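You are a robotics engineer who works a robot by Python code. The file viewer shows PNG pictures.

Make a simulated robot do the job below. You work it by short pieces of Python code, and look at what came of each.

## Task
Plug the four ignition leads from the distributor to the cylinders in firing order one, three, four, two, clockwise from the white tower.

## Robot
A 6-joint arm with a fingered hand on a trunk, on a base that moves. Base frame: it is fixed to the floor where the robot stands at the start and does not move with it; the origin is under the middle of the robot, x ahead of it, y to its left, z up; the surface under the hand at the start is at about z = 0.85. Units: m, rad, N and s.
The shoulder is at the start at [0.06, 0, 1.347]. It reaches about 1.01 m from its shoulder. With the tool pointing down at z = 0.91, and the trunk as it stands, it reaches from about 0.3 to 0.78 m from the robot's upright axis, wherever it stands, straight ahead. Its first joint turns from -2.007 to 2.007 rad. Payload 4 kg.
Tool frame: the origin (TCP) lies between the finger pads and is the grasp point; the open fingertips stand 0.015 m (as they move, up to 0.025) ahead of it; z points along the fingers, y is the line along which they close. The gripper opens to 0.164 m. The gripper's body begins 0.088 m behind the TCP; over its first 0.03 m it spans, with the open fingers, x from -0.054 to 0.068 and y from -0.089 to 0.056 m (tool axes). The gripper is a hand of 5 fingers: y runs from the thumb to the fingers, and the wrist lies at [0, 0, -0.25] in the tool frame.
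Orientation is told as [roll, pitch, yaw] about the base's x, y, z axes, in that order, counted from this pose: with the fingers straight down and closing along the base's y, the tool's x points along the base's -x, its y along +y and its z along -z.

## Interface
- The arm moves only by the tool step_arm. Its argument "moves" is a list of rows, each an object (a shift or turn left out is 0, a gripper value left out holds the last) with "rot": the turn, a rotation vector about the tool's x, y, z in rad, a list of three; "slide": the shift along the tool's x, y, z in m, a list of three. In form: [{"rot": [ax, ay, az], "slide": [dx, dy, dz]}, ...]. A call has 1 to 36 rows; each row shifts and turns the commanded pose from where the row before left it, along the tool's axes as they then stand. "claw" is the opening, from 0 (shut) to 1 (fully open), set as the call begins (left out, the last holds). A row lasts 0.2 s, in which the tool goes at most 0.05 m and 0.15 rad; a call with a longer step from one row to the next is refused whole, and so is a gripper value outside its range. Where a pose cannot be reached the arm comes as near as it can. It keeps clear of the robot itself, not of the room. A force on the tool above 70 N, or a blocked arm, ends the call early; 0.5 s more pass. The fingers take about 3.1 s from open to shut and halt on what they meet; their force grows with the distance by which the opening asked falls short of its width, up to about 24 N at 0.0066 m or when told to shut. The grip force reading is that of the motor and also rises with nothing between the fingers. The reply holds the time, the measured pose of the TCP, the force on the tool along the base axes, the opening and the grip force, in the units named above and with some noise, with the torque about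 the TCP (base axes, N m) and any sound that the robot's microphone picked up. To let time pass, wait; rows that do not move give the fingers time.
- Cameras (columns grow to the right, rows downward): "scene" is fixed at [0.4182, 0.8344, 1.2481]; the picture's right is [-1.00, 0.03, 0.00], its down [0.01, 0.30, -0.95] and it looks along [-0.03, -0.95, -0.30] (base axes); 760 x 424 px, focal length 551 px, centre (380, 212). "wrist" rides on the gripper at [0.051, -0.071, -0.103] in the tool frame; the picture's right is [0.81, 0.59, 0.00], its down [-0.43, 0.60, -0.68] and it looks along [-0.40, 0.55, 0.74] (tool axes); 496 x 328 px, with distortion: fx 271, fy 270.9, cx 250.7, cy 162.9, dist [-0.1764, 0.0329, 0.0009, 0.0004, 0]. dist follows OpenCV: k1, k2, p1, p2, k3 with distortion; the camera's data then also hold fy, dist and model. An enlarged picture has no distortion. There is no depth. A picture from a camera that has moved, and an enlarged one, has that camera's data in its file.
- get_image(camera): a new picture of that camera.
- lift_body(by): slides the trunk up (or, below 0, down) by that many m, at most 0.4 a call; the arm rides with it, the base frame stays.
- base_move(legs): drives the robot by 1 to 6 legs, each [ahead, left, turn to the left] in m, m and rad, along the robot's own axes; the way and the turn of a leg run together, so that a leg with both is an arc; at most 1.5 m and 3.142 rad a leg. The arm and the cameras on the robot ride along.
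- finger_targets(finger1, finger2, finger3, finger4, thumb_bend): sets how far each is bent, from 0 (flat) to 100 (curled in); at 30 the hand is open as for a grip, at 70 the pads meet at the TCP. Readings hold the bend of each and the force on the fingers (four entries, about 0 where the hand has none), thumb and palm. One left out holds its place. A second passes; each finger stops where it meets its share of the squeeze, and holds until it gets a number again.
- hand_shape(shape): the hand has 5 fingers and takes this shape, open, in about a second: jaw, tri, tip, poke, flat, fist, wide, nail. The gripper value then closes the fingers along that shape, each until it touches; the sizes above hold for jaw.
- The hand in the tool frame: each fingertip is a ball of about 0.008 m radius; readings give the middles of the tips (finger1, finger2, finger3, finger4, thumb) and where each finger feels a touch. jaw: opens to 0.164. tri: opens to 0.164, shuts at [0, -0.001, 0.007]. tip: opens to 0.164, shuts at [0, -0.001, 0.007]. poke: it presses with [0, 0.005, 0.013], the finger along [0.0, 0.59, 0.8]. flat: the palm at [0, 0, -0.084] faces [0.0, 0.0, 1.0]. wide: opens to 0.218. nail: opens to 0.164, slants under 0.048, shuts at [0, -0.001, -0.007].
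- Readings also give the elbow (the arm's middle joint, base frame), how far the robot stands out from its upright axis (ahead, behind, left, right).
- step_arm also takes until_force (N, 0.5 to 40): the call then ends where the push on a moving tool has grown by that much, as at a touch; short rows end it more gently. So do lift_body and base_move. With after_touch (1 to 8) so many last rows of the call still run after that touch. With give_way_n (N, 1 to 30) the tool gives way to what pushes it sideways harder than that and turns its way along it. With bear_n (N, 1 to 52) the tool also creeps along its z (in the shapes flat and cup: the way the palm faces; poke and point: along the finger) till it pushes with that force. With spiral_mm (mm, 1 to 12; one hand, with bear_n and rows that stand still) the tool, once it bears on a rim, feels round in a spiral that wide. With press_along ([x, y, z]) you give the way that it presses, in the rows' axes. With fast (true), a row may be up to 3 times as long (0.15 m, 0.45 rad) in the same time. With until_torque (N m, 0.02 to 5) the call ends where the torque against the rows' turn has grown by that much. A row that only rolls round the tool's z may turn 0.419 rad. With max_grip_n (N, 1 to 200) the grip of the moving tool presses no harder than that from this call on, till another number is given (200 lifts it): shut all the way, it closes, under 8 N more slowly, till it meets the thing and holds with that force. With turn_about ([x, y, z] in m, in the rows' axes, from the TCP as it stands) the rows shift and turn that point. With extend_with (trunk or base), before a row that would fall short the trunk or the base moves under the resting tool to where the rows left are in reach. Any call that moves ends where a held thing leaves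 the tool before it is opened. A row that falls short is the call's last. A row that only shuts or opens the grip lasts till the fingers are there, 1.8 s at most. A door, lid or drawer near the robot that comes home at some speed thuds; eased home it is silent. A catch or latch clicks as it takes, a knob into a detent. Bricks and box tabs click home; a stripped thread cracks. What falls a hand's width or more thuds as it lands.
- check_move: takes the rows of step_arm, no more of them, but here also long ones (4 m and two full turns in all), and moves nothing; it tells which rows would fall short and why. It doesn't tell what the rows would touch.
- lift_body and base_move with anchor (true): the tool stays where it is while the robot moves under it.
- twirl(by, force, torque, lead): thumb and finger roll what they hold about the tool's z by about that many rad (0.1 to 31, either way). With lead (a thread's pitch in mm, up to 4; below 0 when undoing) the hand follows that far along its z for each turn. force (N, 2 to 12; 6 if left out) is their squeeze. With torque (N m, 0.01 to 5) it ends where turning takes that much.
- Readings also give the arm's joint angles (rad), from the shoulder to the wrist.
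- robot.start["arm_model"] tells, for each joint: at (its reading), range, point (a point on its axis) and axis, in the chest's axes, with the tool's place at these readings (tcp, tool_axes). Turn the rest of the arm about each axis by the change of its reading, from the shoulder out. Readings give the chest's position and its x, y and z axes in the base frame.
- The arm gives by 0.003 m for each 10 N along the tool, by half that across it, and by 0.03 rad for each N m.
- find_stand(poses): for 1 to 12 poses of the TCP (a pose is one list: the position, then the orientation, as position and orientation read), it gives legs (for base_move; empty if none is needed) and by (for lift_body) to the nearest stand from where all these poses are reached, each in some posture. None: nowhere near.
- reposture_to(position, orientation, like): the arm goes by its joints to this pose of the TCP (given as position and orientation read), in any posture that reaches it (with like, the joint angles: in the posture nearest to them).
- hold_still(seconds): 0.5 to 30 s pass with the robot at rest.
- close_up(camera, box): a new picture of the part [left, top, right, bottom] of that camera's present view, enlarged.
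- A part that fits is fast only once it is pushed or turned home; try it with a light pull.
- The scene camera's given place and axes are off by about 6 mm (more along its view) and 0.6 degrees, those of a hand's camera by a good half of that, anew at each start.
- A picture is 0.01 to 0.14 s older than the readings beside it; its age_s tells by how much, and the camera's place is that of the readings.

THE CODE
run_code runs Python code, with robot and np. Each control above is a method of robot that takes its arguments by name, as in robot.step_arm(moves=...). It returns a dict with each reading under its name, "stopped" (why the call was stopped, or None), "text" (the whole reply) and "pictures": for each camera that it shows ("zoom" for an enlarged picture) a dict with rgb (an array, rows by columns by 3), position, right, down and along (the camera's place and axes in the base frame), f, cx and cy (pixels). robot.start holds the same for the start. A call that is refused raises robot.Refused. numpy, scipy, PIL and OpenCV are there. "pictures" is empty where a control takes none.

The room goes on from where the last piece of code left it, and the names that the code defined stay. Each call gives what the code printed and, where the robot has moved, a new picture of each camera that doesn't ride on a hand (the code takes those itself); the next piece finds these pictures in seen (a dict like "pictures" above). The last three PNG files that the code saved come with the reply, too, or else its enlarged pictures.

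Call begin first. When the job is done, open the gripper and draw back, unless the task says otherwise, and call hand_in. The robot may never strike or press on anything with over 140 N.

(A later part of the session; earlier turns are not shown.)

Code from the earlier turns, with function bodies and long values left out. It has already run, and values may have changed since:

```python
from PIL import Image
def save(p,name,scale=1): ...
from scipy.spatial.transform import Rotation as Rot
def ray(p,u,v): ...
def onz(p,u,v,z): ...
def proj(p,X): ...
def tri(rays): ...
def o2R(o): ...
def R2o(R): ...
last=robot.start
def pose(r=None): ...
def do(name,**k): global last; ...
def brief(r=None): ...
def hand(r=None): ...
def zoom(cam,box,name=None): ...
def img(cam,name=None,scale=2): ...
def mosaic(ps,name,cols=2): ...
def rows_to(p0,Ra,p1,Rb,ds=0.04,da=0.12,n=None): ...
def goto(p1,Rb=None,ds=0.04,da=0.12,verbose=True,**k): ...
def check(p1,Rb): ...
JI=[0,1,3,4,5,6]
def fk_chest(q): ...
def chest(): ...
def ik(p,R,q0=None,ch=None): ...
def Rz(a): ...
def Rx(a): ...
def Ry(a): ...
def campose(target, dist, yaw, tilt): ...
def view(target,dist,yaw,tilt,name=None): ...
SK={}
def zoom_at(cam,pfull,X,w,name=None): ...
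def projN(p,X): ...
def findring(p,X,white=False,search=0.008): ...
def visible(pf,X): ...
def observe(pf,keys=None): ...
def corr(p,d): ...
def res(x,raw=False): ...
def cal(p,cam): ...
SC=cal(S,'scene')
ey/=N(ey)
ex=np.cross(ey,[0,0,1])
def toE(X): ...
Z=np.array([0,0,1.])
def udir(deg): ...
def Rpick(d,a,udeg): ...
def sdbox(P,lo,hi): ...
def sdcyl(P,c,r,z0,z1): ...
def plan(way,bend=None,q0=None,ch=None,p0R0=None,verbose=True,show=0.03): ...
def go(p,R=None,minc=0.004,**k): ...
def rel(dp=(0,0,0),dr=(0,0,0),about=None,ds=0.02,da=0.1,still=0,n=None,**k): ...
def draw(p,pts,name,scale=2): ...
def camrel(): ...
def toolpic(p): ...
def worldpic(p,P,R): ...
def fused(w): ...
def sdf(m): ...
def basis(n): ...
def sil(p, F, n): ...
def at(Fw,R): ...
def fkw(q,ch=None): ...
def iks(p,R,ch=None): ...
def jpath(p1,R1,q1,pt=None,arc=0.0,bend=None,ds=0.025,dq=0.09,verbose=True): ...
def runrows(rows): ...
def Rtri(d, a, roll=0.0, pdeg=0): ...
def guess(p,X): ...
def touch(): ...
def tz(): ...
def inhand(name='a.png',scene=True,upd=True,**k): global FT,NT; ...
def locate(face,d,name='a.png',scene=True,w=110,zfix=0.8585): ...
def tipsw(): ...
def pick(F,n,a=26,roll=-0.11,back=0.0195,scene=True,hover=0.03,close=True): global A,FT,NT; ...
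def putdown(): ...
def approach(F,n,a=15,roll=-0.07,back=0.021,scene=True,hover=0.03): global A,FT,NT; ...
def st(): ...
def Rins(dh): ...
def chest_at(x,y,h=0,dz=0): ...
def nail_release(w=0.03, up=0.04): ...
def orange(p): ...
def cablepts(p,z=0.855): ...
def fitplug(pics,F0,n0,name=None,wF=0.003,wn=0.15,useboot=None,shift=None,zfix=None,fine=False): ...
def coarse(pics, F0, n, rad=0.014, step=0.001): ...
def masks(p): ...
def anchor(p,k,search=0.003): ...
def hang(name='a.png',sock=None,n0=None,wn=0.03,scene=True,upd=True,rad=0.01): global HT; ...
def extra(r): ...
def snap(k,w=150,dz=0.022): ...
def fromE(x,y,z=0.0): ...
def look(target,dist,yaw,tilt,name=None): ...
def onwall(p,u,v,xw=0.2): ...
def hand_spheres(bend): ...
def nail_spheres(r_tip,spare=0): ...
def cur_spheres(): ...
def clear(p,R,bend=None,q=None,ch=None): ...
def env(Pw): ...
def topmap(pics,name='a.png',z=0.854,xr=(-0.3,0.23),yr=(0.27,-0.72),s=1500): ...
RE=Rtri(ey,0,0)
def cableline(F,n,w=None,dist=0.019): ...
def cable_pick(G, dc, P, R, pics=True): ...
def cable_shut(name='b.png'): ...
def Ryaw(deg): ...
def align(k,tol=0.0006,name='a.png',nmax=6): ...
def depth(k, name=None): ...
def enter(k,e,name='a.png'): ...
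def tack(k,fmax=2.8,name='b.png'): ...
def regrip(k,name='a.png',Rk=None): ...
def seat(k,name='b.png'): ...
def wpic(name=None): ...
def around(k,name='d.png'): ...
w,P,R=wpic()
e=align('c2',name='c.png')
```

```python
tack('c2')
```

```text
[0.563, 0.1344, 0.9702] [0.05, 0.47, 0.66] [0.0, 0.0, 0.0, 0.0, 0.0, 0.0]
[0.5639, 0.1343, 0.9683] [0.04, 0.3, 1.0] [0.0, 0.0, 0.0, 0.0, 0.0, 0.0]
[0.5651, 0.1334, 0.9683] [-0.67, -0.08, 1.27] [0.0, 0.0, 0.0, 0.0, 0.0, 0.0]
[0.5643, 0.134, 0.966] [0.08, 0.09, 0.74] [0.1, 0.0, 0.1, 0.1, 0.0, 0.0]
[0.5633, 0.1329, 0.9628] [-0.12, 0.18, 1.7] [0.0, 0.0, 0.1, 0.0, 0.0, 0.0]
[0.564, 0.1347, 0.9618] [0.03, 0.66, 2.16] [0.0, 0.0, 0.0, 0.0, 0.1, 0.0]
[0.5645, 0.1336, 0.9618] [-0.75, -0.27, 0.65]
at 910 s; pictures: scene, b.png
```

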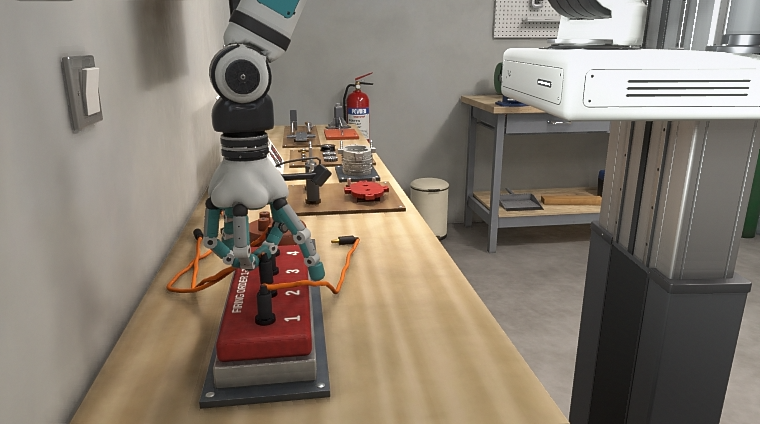

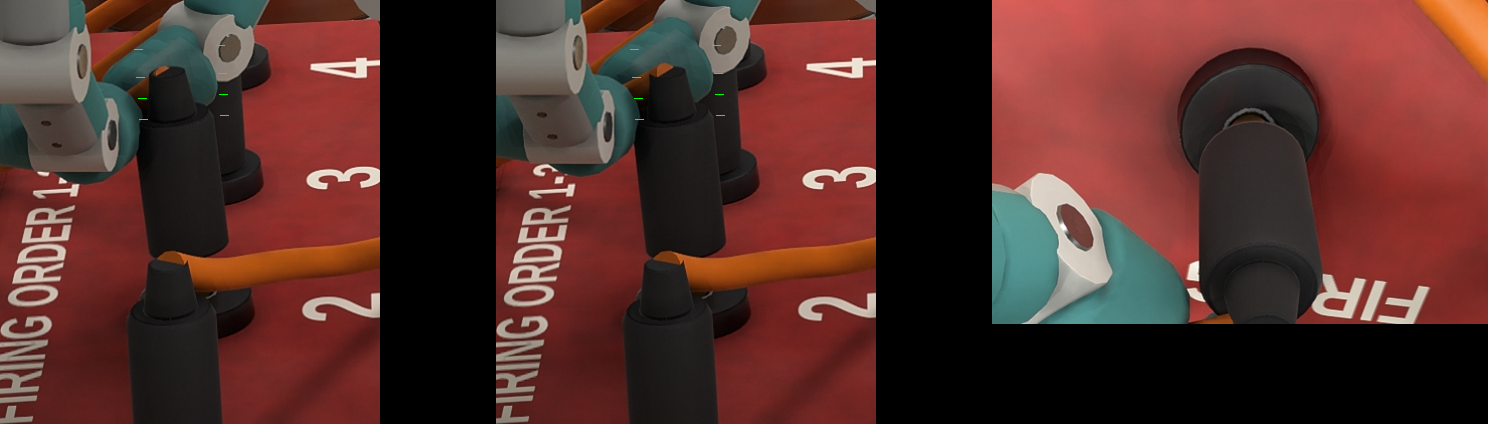

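```python
do('step_arm',moves=[{}]*4,claw=0.012/0.164); ps=[depth('c2')]; do('step_arm',moves=[{}]*5,claw=0.036/0.164); st()
P,R=pose(); ps+=[depth('c2'),zoom('wrist',[150,70,350,230])]; mosaic(ps,'a.png',3)
R72=Ryaw(72); pa=SK['c2']+Z*0.042
plan([(P*[1,1,0]+Z*pa[2],R),(pa,R72),(SK['c2']+Z*0.026,R72),(SK['c2']+Z*0.012,R72)])
```

```text
F [0.2, 0.29, -0.14] bend [0.0, 67.0, 67.0, 0.0, 55.0] ff [0.1, 0.1, 0.0, 0.1, 0.1, 0.0] tips [[0.0148, 0.0212, -0.0081], [-0.0155, 0.0204, -0.0081], [0.0002, -0.0265, -0.008]]
[]
[0.564 0.134 0.968] q [-0.3   0.84  1.8   0.    0.5  -0.6 ] margin 0.77 err 0.0 min|q6| 0.5 {'plug_c3': (0.0163, 'f5.1')}
[0.544 0.145 0.968] q [-0.33  0.82  1.85  0.    0.47 -1.04] margin 0.71 err 0.0 min|q6| 0.47 {'plug_c3': (0.0161, 'f5.1'), 'plug_c1': (0.0142, 'f2.1')}
[0.544 0.145 0.952] q [-0.33  0.85  1.84  0.    0.45 -1.04] margin 0.73 err 0.0 min|q6| 0.45 {'plug_c3': (0.012, 'f5.1'), 'c2': (0.0271, 'f3.tip'), 'plug_c1': (0.0121, 'f2.1')}
[0.544 0.145 0.938] q [-0.33  0.89  1.82  0.    0.43 -1.04] margin 0.74 err 0.0 min|q6| 0.43 {'cover': (0.0163, 'f2.tip'), 'c3': (0.0223, 'f5.2'), 'plug_c3': (0.0102, 'f5.1'), 'c2': (0.0146, 'f3.tip'), 'c1': (0.0224, 'f2.2'), 'plug_c1': (0.0103, 'f2.1')}
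at 913 s; pictures: scene, a.png
```

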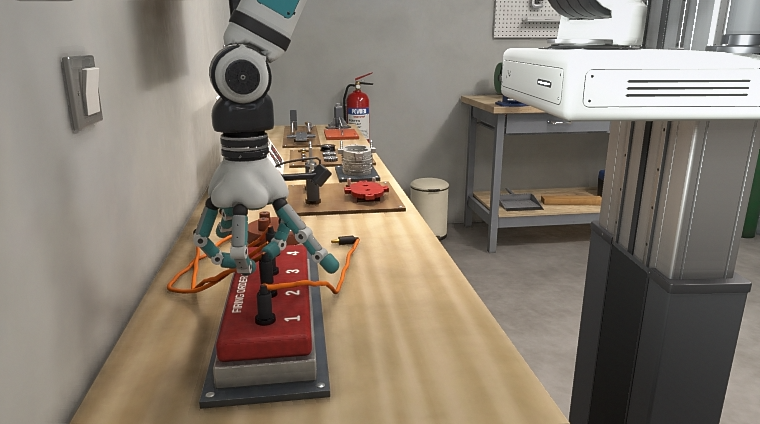

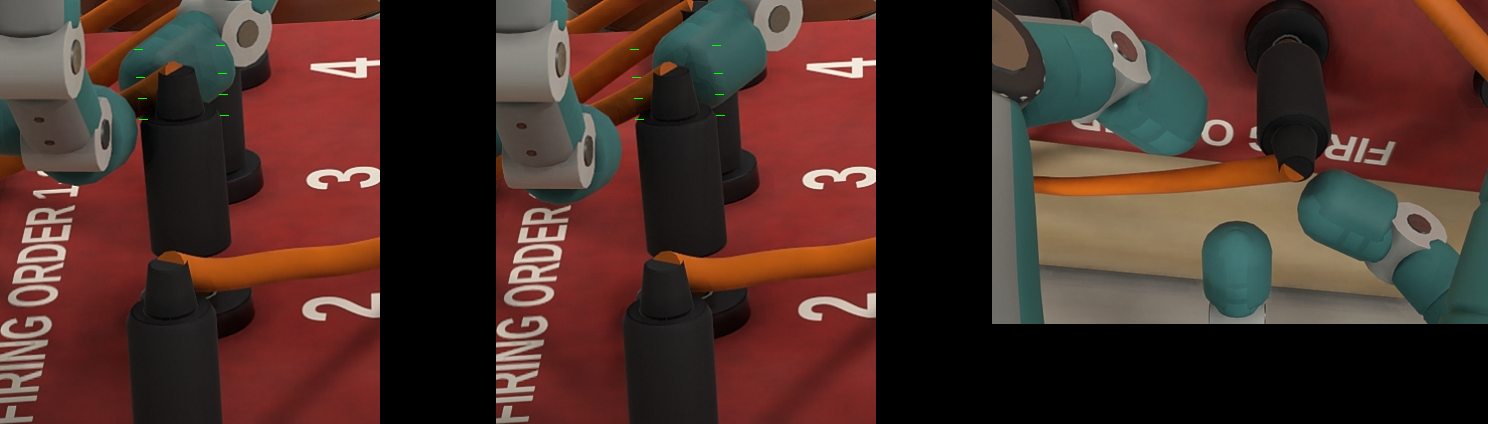

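```python
R70=Ryaw(70)
P,R=fused(img('wrist')); rel(Z*(pa[2]-P[2]),ds=0.002)
P,R=fused(img('wrist')); rel(pa-P,Rot.from_matrix(R70@R.T).as_rotvec(),ds=0.002,da=0.04,still=2); st()
around('c2')
```

```text
F [0.23, 0.23, 0.39] bend [0.0, 67.0, 67.0, 0.0, 55.0] ff [0.0, 0.0, 0.1, 0.0, 0.1, 0.0] tips [[0.0148, 0.0212, -0.0081], [-0.0155, 0.0204, -0.0081], [0.0002, -0.0265, -0.008]]
[]
off [  0.1   1.  -13.8]
F [-0.1, 0.32, 0.07] bend [0.0, 67.0, 67.0, 0.0, 55.0] ff [0.0, 0.0, 0.0, 0.0, 0.0, 0.1] tips [[0.0148, 0.0212, -0.0081], [-0.0155, 0.0204, -0.0081], [0.0002, -0.0265, -0.008]]
[]
at 920 s; pictures: scene, d.png
```

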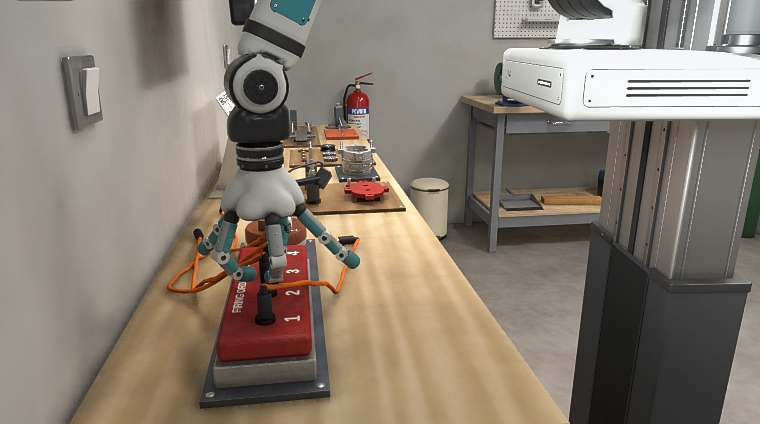

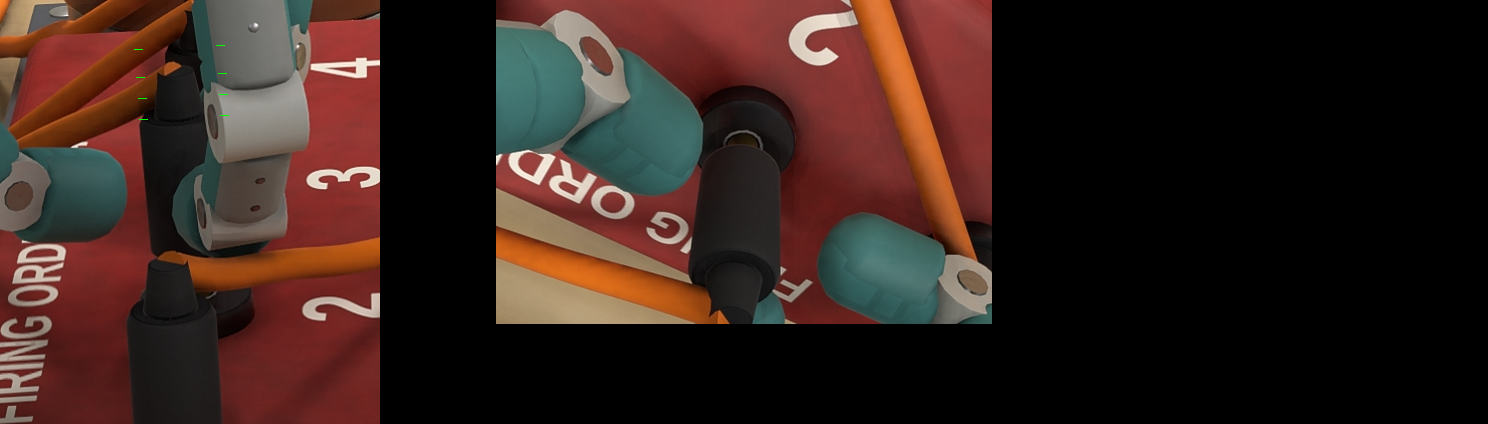

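```python
r=do('step_arm',moves=[{}]*8,claw=0,max_grip_n=5); st(); ps=[depth('c2')]
rel([0,0,-0.003],ds=0.001,still=2); st(); ps.append(depth('c2')); ps.append(zoom('wrist',[175,70,325,197])); mosaic(ps,'a.png',3)
```

```text
F [0.23, 0.43, -0.12] bend [23.0, 73.0, 72.0, 23.0, 61.0] ff [0.1, 1.6, 2.7, 0.1, 3.5, 0.1] tips [[0.0083, 0.0125, -0.0079], [-0.0094, 0.0123, -0.0077], [-0.0006, -0.0152, -0.0081]]
['touch: [-, [0.0049, 0.0063, -0.0073], [-0.0069, 0.0077, -0.0076], -, [-0.0007, -0.0093, -0.0078]]']
F [0.19, 0.18, 2.49] bend [23.0, 73.0, 72.0, 23.0, 61.0] ff [0.1, 2.2, 3.6, 0.0, 4.5, 0.0] tips [[0.0083, 0.0125, -0.0079], [-0.0091, 0.0121, -0.0089], [-0.0006, -0.0152, -0.0081]]
['touch: [-, [0.0046, 0.0058, -0.0075], [-0.0063, 0.0073, -0.0083], -, [-0.0014, -0.0091, -0.0085]]']
at 925 s; pictures: scene, a.png
```

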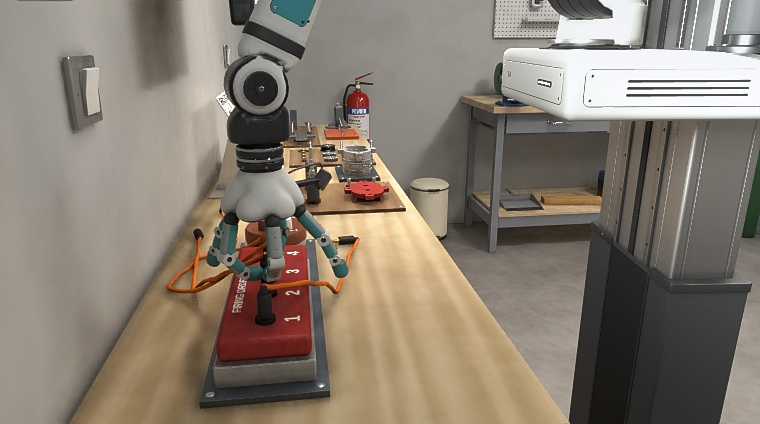

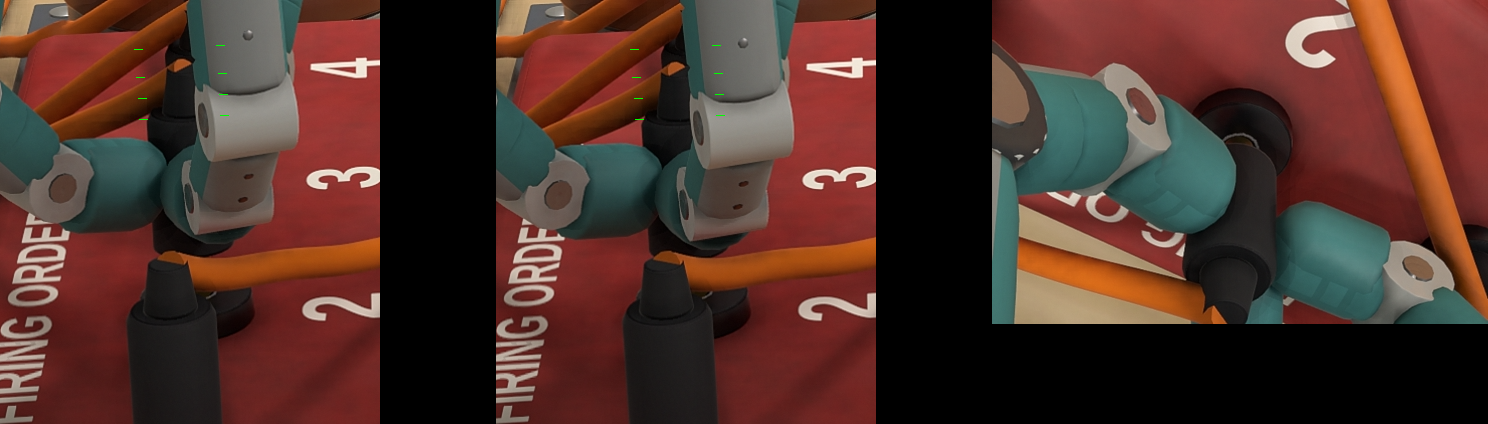

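```python
print(seat('c2'))
```

```text
F [0.09, 1.08, 1.59] bend [26.0, 73.0, 73.0, 27.0, 61.0] ff [0.0, 12.6, 11.7, 0.1, 19.0, 0.0] tips [[0.0083, 0.0107, -0.007], [-0.0077, 0.0123, -0.0084], [0.0002, -0.0145, -0.0089]]
['touch: [-, [0.0056, 0.0061, -0.0038], [-0.0052, 0.0073, -0.0045], -, [-0.0016, -0.0082, -0.0047]]']
[0.5433, 0.1439, 0.9497] [-0.68, 0.16, 4.19] [0.1, 13.8, 12.7, 0.0, 21.1, 0.1] []
[0.5439, 0.1447, 0.9465] [-0.91, -0.02, 3.47] [0.1, 13.3, 12.7, 0.0, 20.8, 0.1] []
[0.5448, 0.144, 0.9456] [-1.42, 2.04, 4.58] [0.0, 14.4, 12.9, 0.1, 20.3, 0.0] []
[0.5449, 0.1444, 0.9437] [-0.75, 2.02, 7.19] [0.0, 14.1, 14.6, 0.1, 20.4, 0.1] []
[0.5449, 0.1431, 0.944] [-1.79, 0.07, 9.99] [0.1, 13.9, 15.2, 0.0, 23.2, 0.0] []
[0.5446, 0.1445, 0.9426] [-2.13, -0.6, 12.97] [0.0, 14.9, 15.4, 0.0, 24.7, 0.0] []
[0.5457, 0.1443, 0.9378] [-1.32, 0.26, 9.6] [0.0, 16.4, 13.2, 0.0, 24.2, 0.0] ['heard: snap']
[0.5456, 0.1442, 0.9377] [-0.68, 1.37, 12.68] [0.0, 17.0, 14.1, 0.1, 23.6, 0.1] []
[0.5457, 0.1445, 0.9374] [-3.38, -0.11, 17.07] [0.0, 17.5, 14.5, 0.0, 26.7, 0.0] []
unload [1.02, 2.83, 2.56] ['stops so far: 1']
['stops so far: 1']
F [-0.07, 0.24, 0.13] bend [0.0, 64.0, 64.0, 0.0, 54.0] ff [0.1, 0.0, 0.1, 0.1, 0.0, 0.0] tips [[0.0175, 0.024, -0.0067], [-0.0168, 0.0227, -0.0071], [0.0002, -0.0289, -0.0063]]
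[]
True
at 944 s; pictures: scene, b.png
```

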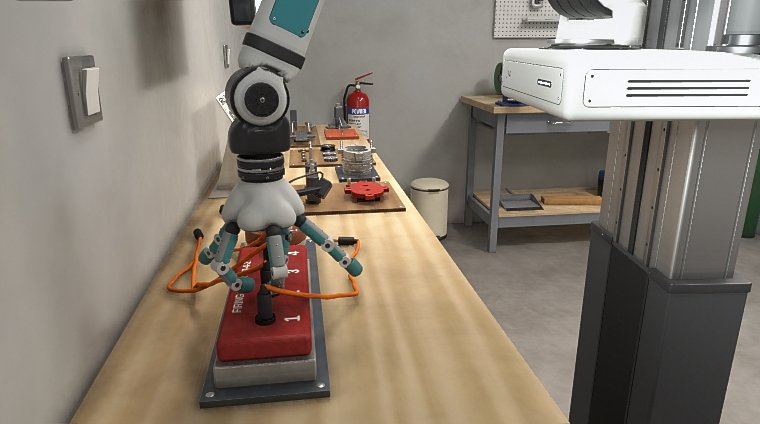

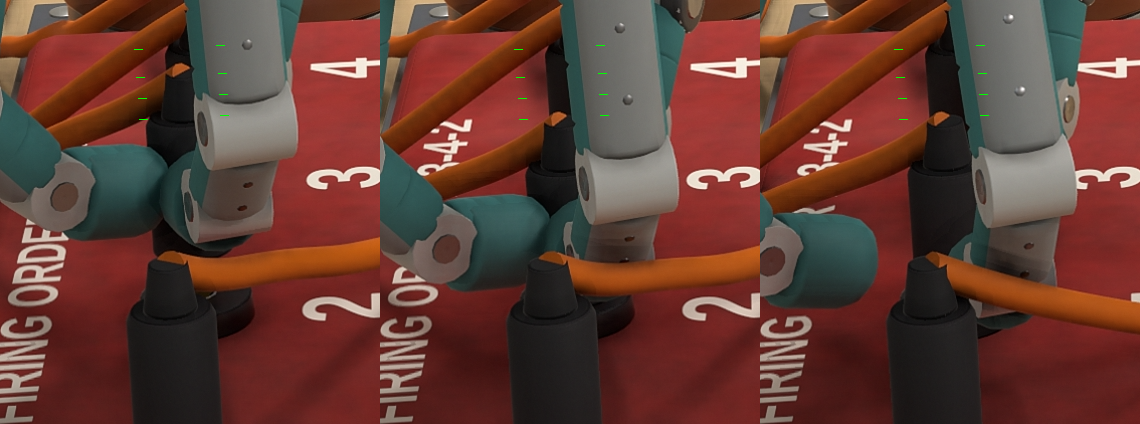

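```python
r=rel([0,0,0.085],ds=0.004,until_force=4); print(r['stopped']); st(); print(extra(r))
go(fromE(0.0,-0.12,1.08),Ryaw(90),ds=0.02,da=0.08); st()
w1,P,R=wpic('a.png')
s=cal(zoom_at('scene',SC,fromE(0.02,-0.3,0.88),300),'scene'); Image.fromarray(np.asarray(s['rgb']).astype(np.uint8)).resize((1520,848),Image.LANCZOS).save('b.png')
```

```text
None
F [-0.24, -0.32, -0.24] bend [0.0, 64.0, 64.0, 0.0, 54.0] ff [0.0, 0.1, 0.1, 0.0, 0.0, 0.1] tips [[0.017, 0.023, -0.0063], [-0.0168, 0.0227, -0.0071], [0.0002, -0.0289, -0.0063]]
[]
['stops so far: 1']
t 951.8 stop None pos [0.5593, -0.0131, 1.08] ori [0.003, 0.001, 0.109] F [1.3, 0.6, 0.6] w 0.0406 gf 0.1 q [-0.014, 0.541, 0.0, 1.95, 0.007, 0.653, -1.676]
   err 0.0024 0.0036
F [-0.29, -0.1, -0.08] bend [0.0, 64.0, 64.0, 0.0, 54.0] ff [0.1, 0.1, 0.0, 0.0, 0.0, 0.0] tips [[0.017, 0.023, -0.0063], [-0.0168, 0.0227, -0.0071], [0.0002, -0.0289, -0.0063]]
[]
at 952 s; pictures: scene, a.png, b.png
```

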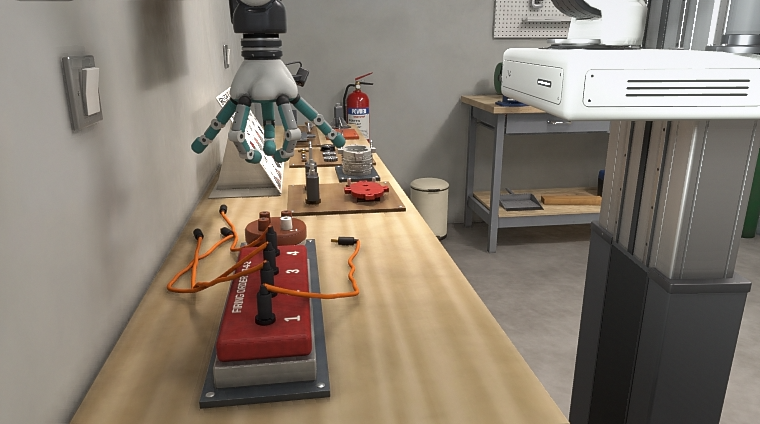

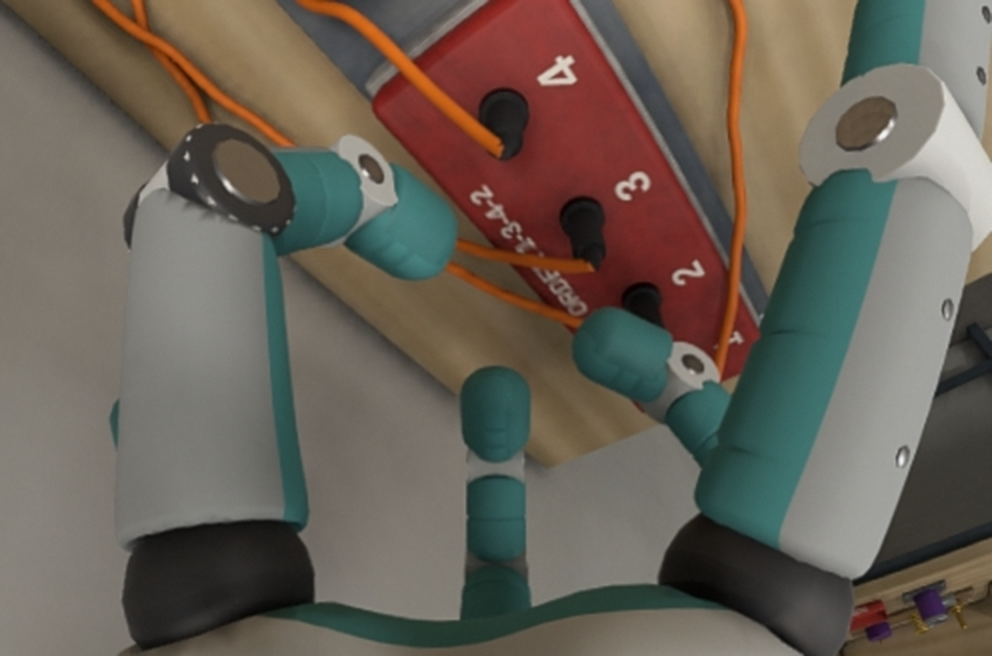

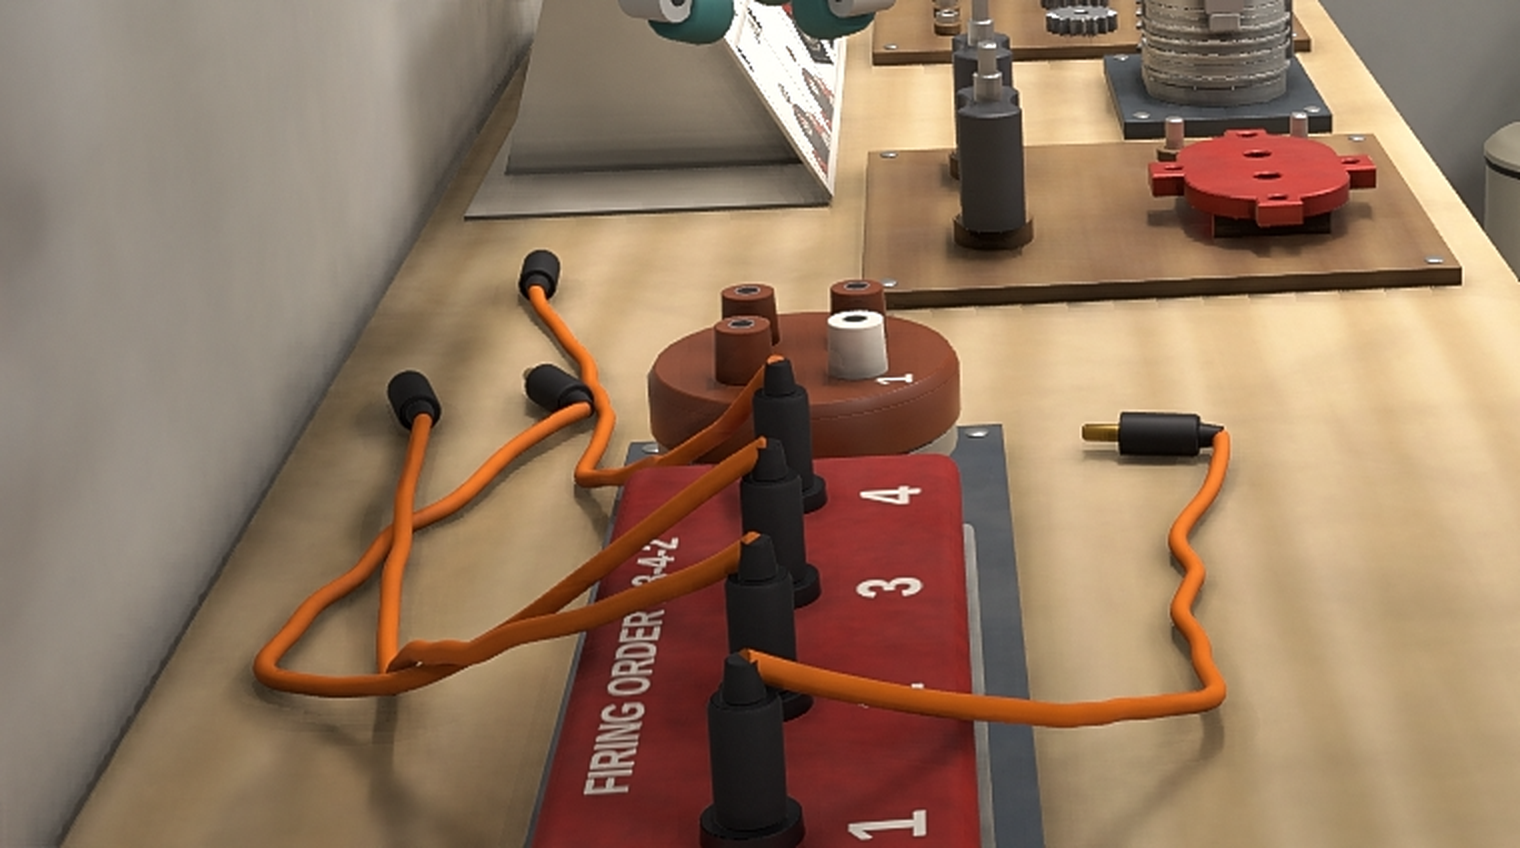

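```python
c0,C0=chest()
def tiltR(R,tx=0,ty=0):
    # wrist leans toward the robot by tx deg and toward +y by ty deg
    return Rot.from_rotvec(-ey*np.radians(tx)-ex*np.radians(ty)).as_matrix()@R
print(toE(-tiltR(RE,10,0)[:,2]*0.25+fromE(0,0,0)),toE(-tiltR(RE,0,10)[:,2]*0.25+fromE(0,0,0)))
tests=[('sweepC',fromE(0.08,-0.53,0.867),Ryaw(36),[66,66,33,66,66]),('sweepC up',fromE(0.08,-0.53,0.91),Ryaw(36),[66,66,33,66,66]),
('sweepD',fromE(0.12,-0.38,0.90),Ryaw(36),[66,66,33,66,66]),
('pickB',fromE(0.08,-0.38,0.853),Ryaw(140),(0.017,0)),('liftB',fromE(0.07,-0.38,0.93),Ryaw(140),(0.009,27)),
('pickC',fromE(-0.03,-0.46,0.853),Ryaw(130),(0.017,0)),('liftC',fromE(-0.03,-0.46,0.93),Ryaw(130),(0.009,27)),
('t3',fromE(0.04,-0.24,1.01),Ryaw(110),(0.009,27)),('t4',fromE(0.04,-0.28,1.01),tiltR(Ryaw(110),0,10),(0.009,27))]
for dy,dz in[(-0.15,0),(-0.15,-0.15),(-0.15,-0.25),(-0.25,-0.15),(-0.25,-0.25)]:
    print('base',dy,dz); ch=(c0+[0.0,dy,dz],C0)
    for nm_,p,R,b in tests:
        q=np.array(last['joint angles']); 
        q,e_,m=ik(p,Ryaw(90),q,ch); q,e_,m=ik(p,R,q,ch); cl=clear(p,R,b,q,ch)
        print('  ',nm_,np.round(q[JI],2),round(e_,3),round(m,2),{k:v for k,v in cl.items() if v[0]<0.03 and k!='table'})
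```

```text
[-0.0434  0.      0.2462] [0.     0.0434 0.2462]
base -0.15 0
   sweepC [ 0.37  1.37  1.    0.    0.77 -1.11] 0.0 0.64 {'lamp1': (-0.0022, 'arm')}
   sweepC up [ 0.37  1.27  1.08  0.    0.79 -1.11] 0.0 0.62 {'lamp1': (-0.0285, 'arm')}
   sweepD [ 0.13  1.25  1.16  0.    0.74 -0.87] 0.0 0.68 {'wall': (-0.0004, 'f3.2'), 'lamp1': (-0.048, 'arm')}
   pickB [ 0.15  1.27  1.27  0.    0.6  -2.71] 0.0 0.3 {'wall': (0.0239, 'f4.tip'), 'plate': (-0.0055, 'f3.2'), 'dist': (0.0193, 'f3.1'), 'lamp1': (-0.0164, 'arm')}
   liftB [ 0.15  1.07  1.44  0.    0.63 -2.71] 0.0 0.29 {'lamp1': (-0.0445, 'arm')}
   pickC [ 0.35  1.14  1.59  0.    0.41 -2.73] 0.0 0.27 {'board': (-0.0145, 'f1.tip'), 'items': (0.0064, 'cam')}
   liftC [ 0.35  0.95  1.7   0.    0.49 -2.73] 0.0 0.27 {'lamp1': (0.024, 'arm')}
   t3 [-0.08  0.8   1.72  0.    0.63 -1.95] 0.0 0.79 {'lamp1': (0.0092, 'wrist')}
   t4 [-0.09  0.81  1.71 -0.3   0.64 -1.71] 0.0 0.78 {'lamp1': (0.0134, 'wrist')}
base -0.15 -0.15
   sweepC [ 0.37  1.04  1.21  0.    0.89 -1.11] 0.0 0.52 {'lamp1': (0.0163, 'arm')}
   sweepC up [ 0.37  0.97  1.23  0.    0.95 -1.11] 0.0 0.47 {'lamp1': (-0.0084, 'arm')}
   sweepD [ 0.13  0.94  1.31  0.    0.89 -0.87] 0.0 0.52 {'wall': (-0.0004, 'f3.2'), 'lamp1': (-0.0271, 'arm')}
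   pickB [ 0.15  0.94  1.46  0.    0.74 -2.71] 0.0 0.3 {'wall': (0.0239, 'f4.tip'), 'plate': (-0.0055, 'f3.2'), 'dist': (0.0193, 'f3.1'), 'lamp1': (0.0092, 'arm')}
   liftB [ 0.15  0.77  1.54  0.    0.83 -2.71] 0.0 0.29 {'lamp1': (-0.0255, 'arm')}
   pickC [ 0.35  0.79  1.77  0.    0.59 -2.73] 0.0 0.27 {'board': (-0.0145, 'f1.tip'), 'items': (0.0064, 'cam')}
   liftC [ 0.35  0.63  1.8   0.    0.72 -2.73] 0.0 0.27 {}
   t3 [-0.08  0.52  1.73  0.    0.89 -1.95] 0.0 0.52 {'lamp1': (0.0092, 'wrist')}
   t4 [-0.09  0.53  1.73 -0.22  0.89 -1.8 ] 0.0 0.52 {'lamp1': (0.0134, 'wrist')}
base -0.15 -0.25
   sweepC [ 0.37  0.88  1.23  0.    1.03 -1.11] 0.0 0.38 {}
   sweepC up [ 0.37  0.82  1.22  0.    1.1  -1.11] 0.0 0.31 {'lamp1': (0.0121, 'arm')}
   sweepD [ 0.13  0.79  1.3   0.    1.05 -0.87] 0.0 0.37 {'wall': (-0.0004, 'f3.2'), 'lamp1': (-0.0018, 'arm')}
   pickB [ 0.15  0.75  1.5   0.    0.89 -2.71] 0.0 0.3 {'wall': (0.0239, 'f4.tip'), 'plate': (-0.0055, 'f3.2'), 'dist': (0.0193, 'f3.1')}
   liftB [ 0.15  0.62  1.51  0.    1.01 -2.71] 0.0 0.29 {'lamp1': (-0.0063, 'arm')}
   pickC [ 0.35  0.58  1.8   0.    0.76 -2.73] 0.0 0.27 {'board': (-0.0145, 'f1.tip'), 'items': (0.0064, 'cam')}
   liftC [ 0.35  0.46  1.77  0.    0.91 -2.73] 0.0 0.27 {}
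   t3 [-0.08  0.39  1.65  0.    1.1  -1.95] 0.0 0.31 {'lamp1': (0.0092, 'wrist')}
   t4 [-0.09  0.39  1.66 -0.2   1.1  -1.85] 0.0 0.32 {'lamp1': (0.0134, 'wrist')}
base -0.25 -0.15
   sweepC [ 0.22  0.97  1.36  0.    0.82 -0.96] 0.0 0.6 {'lamp1': (0.0092, 'arm')}
   sweepC up [ 0.22  0.89  1.38  0.    0.88 -0.96] 0.0 0.54 {'lamp1': (-0.0135, 'arm')}
   sweepD [-0.02  0.93  1.34  0.    0.88 -0.72] 0.0 0.53 {'wall': (-0.0004, 'f3.2'), 'lamp1': (-0.0276, 'arm')}
   pickB [-0.02  0.92  1.49  0.    0.73 -2.54] 0.0 0.46 {'wall': (0.0239, 'f4.tip'), 'plate': (-0.0055, 'f3.2'), 'dist': (0.0193, 'f3.1'), 'lamp1': (0.0089, 'arm')}
   liftB [-0.02  0.75  1.57  0.    0.82 -2.54] 0.0 0.46 {'lamp1': (-0.0254, 'arm')}
   pickC [ 0.16  0.74  1.86  0.    0.54 -2.54] 0.0 0.46 {'board': (-0.0145, 'f1.tip'), 'items': (0.0064, 'cam')}
   liftC [ 0.16  0.58  1.89  0.    0.67 -2.54] 0.0 0.46 {}
   t3 [-0.26  0.56  1.66  0.    0.92 -1.77] 0.0 0.5 {'lamp1': (0.0044, 'arm')}
   t4 [-0.27  0.57  1.66 -0.21  0.95 -1.64] 0.0 0.47 {'lamp1': (0.0075, 'arm')}
base -0.25 -0.25
   sweepC [ 0.22  0.8   1.38  0.    0.96 -0.96] 0.0 0.45 {}
   sweepC up [ 0.22  0.74  1.37  0.    1.04 -0.96] 0.0 0.38 {'lamp1': (0.008, 'arm')}
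   sweepD [-0.02  0.77  1.33  0.    1.04 -0.72] 0.0 0.38 {'wall': (-0.0004, 'f3.2'), 'lamp1': (-0.0018, 'arm')}
   pickB [-0.02  0.74  1.53  0.    0.88 -2.54] 0.0 0.46 {'wall': (0.0239, 'f4.tip'), 'plate': (-0.0055, 'f3.2'), 'dist': (0.0193, 'f3.1')}
   liftB [-0.02  0.6   1.54  0.    1.   -2.54] 0.0 0.42 {'lamp1': (-0.0059, 'arm')}
   pickC [ 0.16  0.53  1.89  0.    0.72 -2.54] 0.0 0.46 {'board': (-0.0145, 'f1.tip'), 'items': (0.0064, 'cam')}
   liftC [ 0.16  0.39  1.87  0.    0.88 -2.54] 0.0 0.46 {}
   t3 [-0.26  0.43  1.58  0.    1.12 -1.77] 0.0 0.29 {'lamp1': (0.0048, 'arm')}
   t4 [-0.27  0.44  1.59 -0.19  1.15 -1.69] 0.0 0.27 {'lamp1': (0.0078, 'arm')}
at 952 s; pictures: none, as the robot has not moved
```

```python
for dx,dy,dz in[(-0.06,-0.18,-0.25),(-0.08,-0.2,-0.25),(-0.06,-0.18,-0.32)]:
    print('base',dx,dy,dz); ch=(c0+[dx,dy,dz],C0)
    for nm_,p,R,b in tests:
        q=np.array(last['joint angles']); 
        q,e_,m=ik(p,Ryaw(90),q,ch); q,e_,m=ik(p,R,q,ch); cl=clear(p,R,b,q,ch)
        print('  ',nm_,np.round(q[JI],2),round(e_,3),round(m,2),{k:v for k,v in cl.items() if v[0]<0.05 and k in('lamp1','items','poster')})
for uv in[(503,50),(505,98),(540,117),(600,120)]:
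    o,d=SC['position'],SC['right']*(uv[0]-SC['cx'])/SC['f']+SC['down']*(uv[1]-SC['cy'])/SC['f']+SC['along']
    print(uv,[np.round(o+d*(y-o[1])/d[1],3) for y in(0.12,0.0,-0.12)])
print([fromE(-0.33,y,0.85) for y in(0.1,-0.1,-0.3,-0.5)])
```

```text
base -0.06 -0.18 -0.25
   sweepC [ 0.3   1.04  0.94  0.    1.16 -1.04] 0.0 0.25 {'items': (0.0348, 'cam')}
   sweepC up [ 0.3   0.99  0.92  0.    1.23 -1.04] 0.0 0.18 {'lamp1': (0.0299, 'arm')}
   sweepD [ 0.08  0.97  0.97  0.    1.19 -0.82] 0.0 0.22 {'lamp1': (0.0227, 'arm')}
   pickB [ 0.09  0.9   1.23  0.    1.01 -2.65] 0.0 0.36 {}
   liftB [ 0.09  0.77  1.25  0.    1.12 -2.65] 0.0 0.3 {'lamp1': (0.0061, 'arm')}
   pickC [ 0.26  0.69  1.61  0.    0.84 -2.65] 0.0 0.36 {'items': (0.0064, 'cam')}
   liftC [ 0.26  0.57  1.59  0.    0.98 -2.65] 0.0 0.36 {'items': (0.0333, 'f1.2'), 'lamp1': (0.0471, 'arm')}
   t3 [-0.12  0.56  1.39  0.    1.19 -1.91] 0.0 0.22 {'lamp1': (0.0092, 'wrist')}
   t4 [-0.13  0.57  1.39 -0.19  1.19 -1.83] 0.0 0.22 {'lamp1': (0.0133, 'arm')}
base -0.08 -0.2 -0.25
   sweepC [ 0.26  1.1   0.83  0.    1.21 -1.01] 0.0 0.2 {'items': (0.0348, 'cam')}
   sweepC up [ 0.26  1.05  0.81  0.    1.28 -1.01] 0.0 0.13 {'lamp1': (0.0357, 'arm')}
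   sweepD [ 0.05  1.05  0.83  0.    1.26 -0.79] 0.0 0.16 {'lamp1': (0.0329, 'arm')}
   pickB [ 0.06  0.96  1.12  0.    1.06 -2.61] 0.0 0.35 {}
   liftB [ 0.06  0.83  1.15  0.    1.16 -2.62] 0.0 0.25 {'lamp1': (0.0111, 'arm')}
   pickC [ 0.22  0.72  1.55  0.    0.87 -2.61] 0.0 0.4 {'items': (0.0064, 'cam')}
   liftC [ 0.22  0.61  1.53  0.    1.   -2.61] 0.0 0.4 {'items': (0.0333, 'f1.2'), 'lamp1': (0.048, 'arm')}
   t3 [-0.15  0.63  1.28  0.    1.23 -1.88] 0.0 0.19 {'lamp1': (0.0092, 'arm')}
   t4 [-0.16  0.63  1.29 -0.18  1.23 -1.82] 0.0 0.18 {'lamp1': (0.0127, 'arm')}
base -0.06 -0.18 -0.32
   sweepC [ 0.3   0.96  0.9   0.    1.28 -1.04] 0.0 0.14 {'items': (0.0348, 'cam')}
   sweepC up [ 0.3   0.93  0.85  0.    1.36 -1.04] 0.0 0.05 {'lamp1': (0.0443, 'arm')}
   sweepD [ 0.08  0.91  0.91  0.    1.32 -0.82] 0.0 0.09 {'lamp1': (0.0413, 'arm')}
   pickB [ 0.09  0.81  1.2   0.    1.13 -2.65] 0.0 0.29 {}
   liftB [ 0.09  0.71  1.18  0.    1.25 -2.65] 0.0 0.16 {'lamp1': (0.0191, 'arm')}
   pickC [ 0.26  0.58  1.59  0.    0.97 -2.65] 0.0 0.36 {'items': (0.0064, 'cam')}
   liftC [ 0.26  0.49  1.53  0.    1.12 -2.65] 0.0 0.29 {'items': (0.0333, 'f1.2'), 'lamp1': (0.0484, 'wrist')}
   t3 [-0.12  0.52  1.28  0.    1.34 -1.91] 0.0 0.07 {'lamp1': (0.0092, 'wrist')}
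   t4 [-0.13  0.52  1.29 -0.18  1.34 -1.86] 0.0 0.08 {'lamp1': (0.0134, 'wrist')}
(503, 50) [array([0.235, 0.12 , 1.241]), array([0.204, 0.   , 1.239]), array([ 0.174, -0.12 ,  1.237])]
(505, 98) [array([0.228, 0.12 , 1.181]), array([0.197, 0.   , 1.169]), array([ 0.165, -0.12 ,  1.158])]
(540, 117) [array([0.18 , 0.12 , 1.156]), array([0.141, 0.   , 1.141]), array([ 0.102, -0.12 ,  1.125])]
(600, 120) [array([0.1  , 0.12 , 1.152]), array([ 0.047, -0.   ,  1.136]), array([-0.005, -0.12 ,  1.119])]
[array([0.2088, 0.1707, 0.85  ]), array([ 0.2309, -0.0281,  0.85  ]), array([ 0.253 , -0.2269,  0.85  ]), array([ 0.2752, -0.4256,  0.85  ])]
at 952 s; pictures: none, as the robot has not moved
```

```python
go(fromE(-0.11,-0.22,1.03),Ryaw(36),ds=0.02,da=0.08)
r=do('base_move',legs=[[-0.06,-0.18,0]],anchor=True); print(r['stopped'],r['robot x, y, heading'],extra(r)); brief()
r=do('lift_body',by=-0.25,anchor=True); print(r['stopped'],r['chest position'],extra(r)); brief()
```

```text
t 955.7 stop None pos [0.4633, -0.1215, 1.0303] ori [-0.001, -0.003, -0.827] F [-0.6, 0.7, 0.0] w 0.0406 gf 0.1 q [0.248, 0.515, 0.0, 2.208, -0.005, 0.415, -0.99]
   err 0.0016 0.0057
None [-0.0511, -0.2061, -0.002] ['stops so far: 1']
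t 960.2 stop None pos [0.4645, -0.1227, 1.0301] ori [-0.001, -0.005, -0.827] F [-0.2, 0.1, 0.4] w 0.0406 gf 0.1 q [-0.175, 0.6, 0.0, 2.033, -0.005, 0.506, -0.565]
None [-0.0514, -0.2002, 1.0964] ['stops so far: 1']
t 964.4 stop None pos [0.4659, -0.1223, 1.0308] ori [-0.001, -0.005, -0.827] F [-0.1, 0.2, -0.5] w 0.0406 gf 0.1 q [-0.175, 0.143, 0.0, 1.925, -0.003, 1.072, -0.571]
at 964 s; pictures: scene
```

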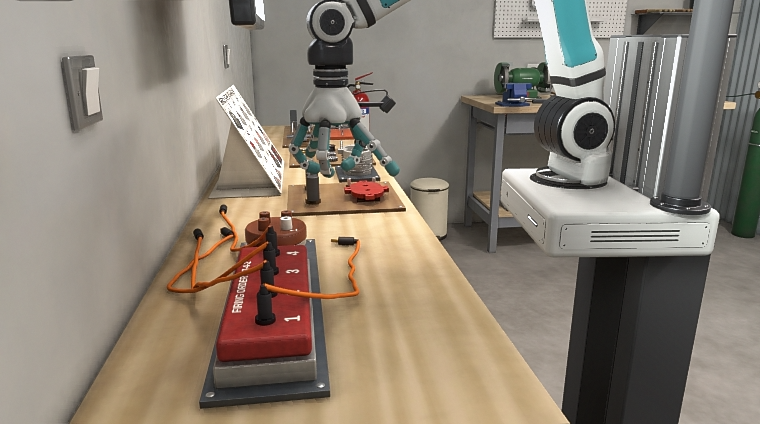

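```python
r=do('hand_shape',shape='jaw'); st()
pics=[]
for p in[fromE(-0.05,-0.30,1.03),fromE(-0.05,-0.42,1.02)]:
    go(p,Ryaw(36),ds=0.02); do('hold_still',seconds=0.5); w,P,R=wpic(); pics.append(w)
p=fromE(0.04,-0.43,0.95); go(fromE(-0.04,-0.43,0.95),ds=0.02); go(p,Ryaw(36),ds=0.02); do('hold_still',seconds=0.5); w,P,R=wpic('a.png'); pics.append(w)
topmap(pics,'b.png',xr=(-0.2,0.23),yr=(-0.05,-0.68),s=2000)
```

```text
F [-0.48, 0.27, -0.08] bend [30.0, 30.0, 30.0, 30.0, 30.0] ff [0.0, 0.1, 0.1, 0.0, 0.0, 0.0] tips [[0.0528, 0.0726, 0.0075], [-0.0532, 0.0729, 0.0071], [0.0002, -0.0903, 0.0072]]
[]
t 967.2 stop None pos [0.5322, -0.1978, 1.0303] ori [-0.005, 0.002, -0.833] F [-0.5, 0.9, 0.0] w 0.1638 gf 0.0 q [-0.009, 0.302, 0.0, 1.723, 0.0, 1.119, -0.73]
   err 0.0021 0.0055
[ 0.545 -0.315  1.02 ] q [ 0.21  0.38  1.64  0.    1.12 -0.95] margin 0.29 err 0.0 min|q6| 1.12 {'lamp1': (0.0034, 'wrist')}
Traceback (most recent call last):
  File "code135", line 4, in <module>
    go(p,Ryaw(36),ds=0.02); do('hold_still',seconds=0.5); w,P,R=wpic(); pics.append(w)
    ~~^^^^^^^^^^^^^^^^^^^^
  File "code14", line 65, in go
    plan([(p,R)]); raise RuntimeError('path not clear')
                   ^^^^^^^^^^^^^^^^^^^^^^^^^^^^^^^^^^^^
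RuntimeError: path not clear
at 968 s; pictures: scene
```

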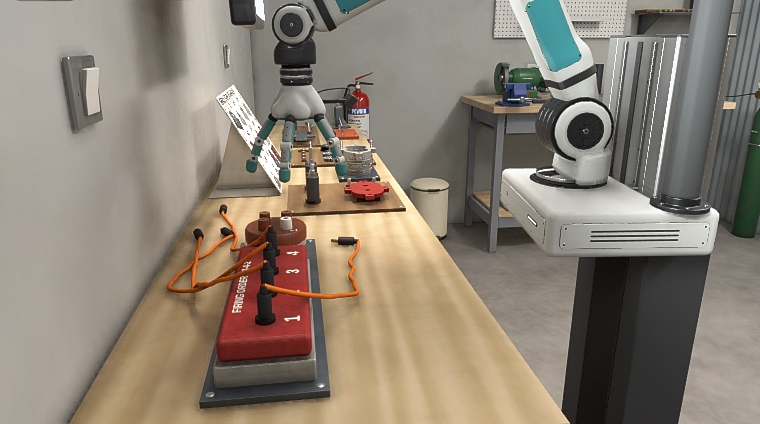

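```python
goto(fromE(-0.085,-0.32,1.015),ds=0.015)
go(fromE(-0.075,-0.42,0.985),ds=0.02); do('hold_still',seconds=0.5); w,P,R=wpic(); pics.append(w)
go(fromE(-0.04,-0.44,0.93),ds=0.02); go(fromE(0.04,-0.45,0.915),Ryaw(36),ds=0.02); do('hold_still',seconds=0.5); w,P,R=wpic('a.png'); pics.append(w)
topmap(pics,'b.png',xr=(-0.2,0.23),yr=(-0.05,-0.68),s=2000)
```

```text
t 968.7 stop None pos [0.4991, -0.2185, 1.0123] ori [-0.003, 0.0, -0.838] F [-0.1, -0.2, -0.1] w 0.1638 gf 0.1 q [0.033, 0.236, 0.0, 1.857, 0.0, 1.051, -0.771]
   err 0.003 0.0057
t 970.4 stop None pos [0.5194, -0.3187, 0.9862] ori [-0.002, 0.004, -0.834] F [0.7, -0.5, -0.4] w 0.1638 gf 0.1 q [0.223, 0.354, 0.0, 1.765, 0.0, 1.025, -0.962]
   err 0.0015 0.0057
t 972.1 stop None pos [0.5561, -0.3347, 0.9307] ori [-0.004, 0.004, -0.834] F [0.3, 0.2, -0.2] w 0.1638 gf 0.0 q [0.237, 0.524, 0.0, 1.66, -0.002, 0.962, -0.974]
   err 0.0012 0.002
t 973.5 stop None pos [0.6392, -0.3362, 0.915] ori [0.0, 0.001, -0.825] F [0.3, -0.9, -0.2] w 0.1638 gf 0.0 q [0.206, 0.756, 0.0, 1.323, 0.0, 1.061, -0.953]
   err 0.0022 0.0068
at 974 s; pictures: scene, a.png, b.png
```

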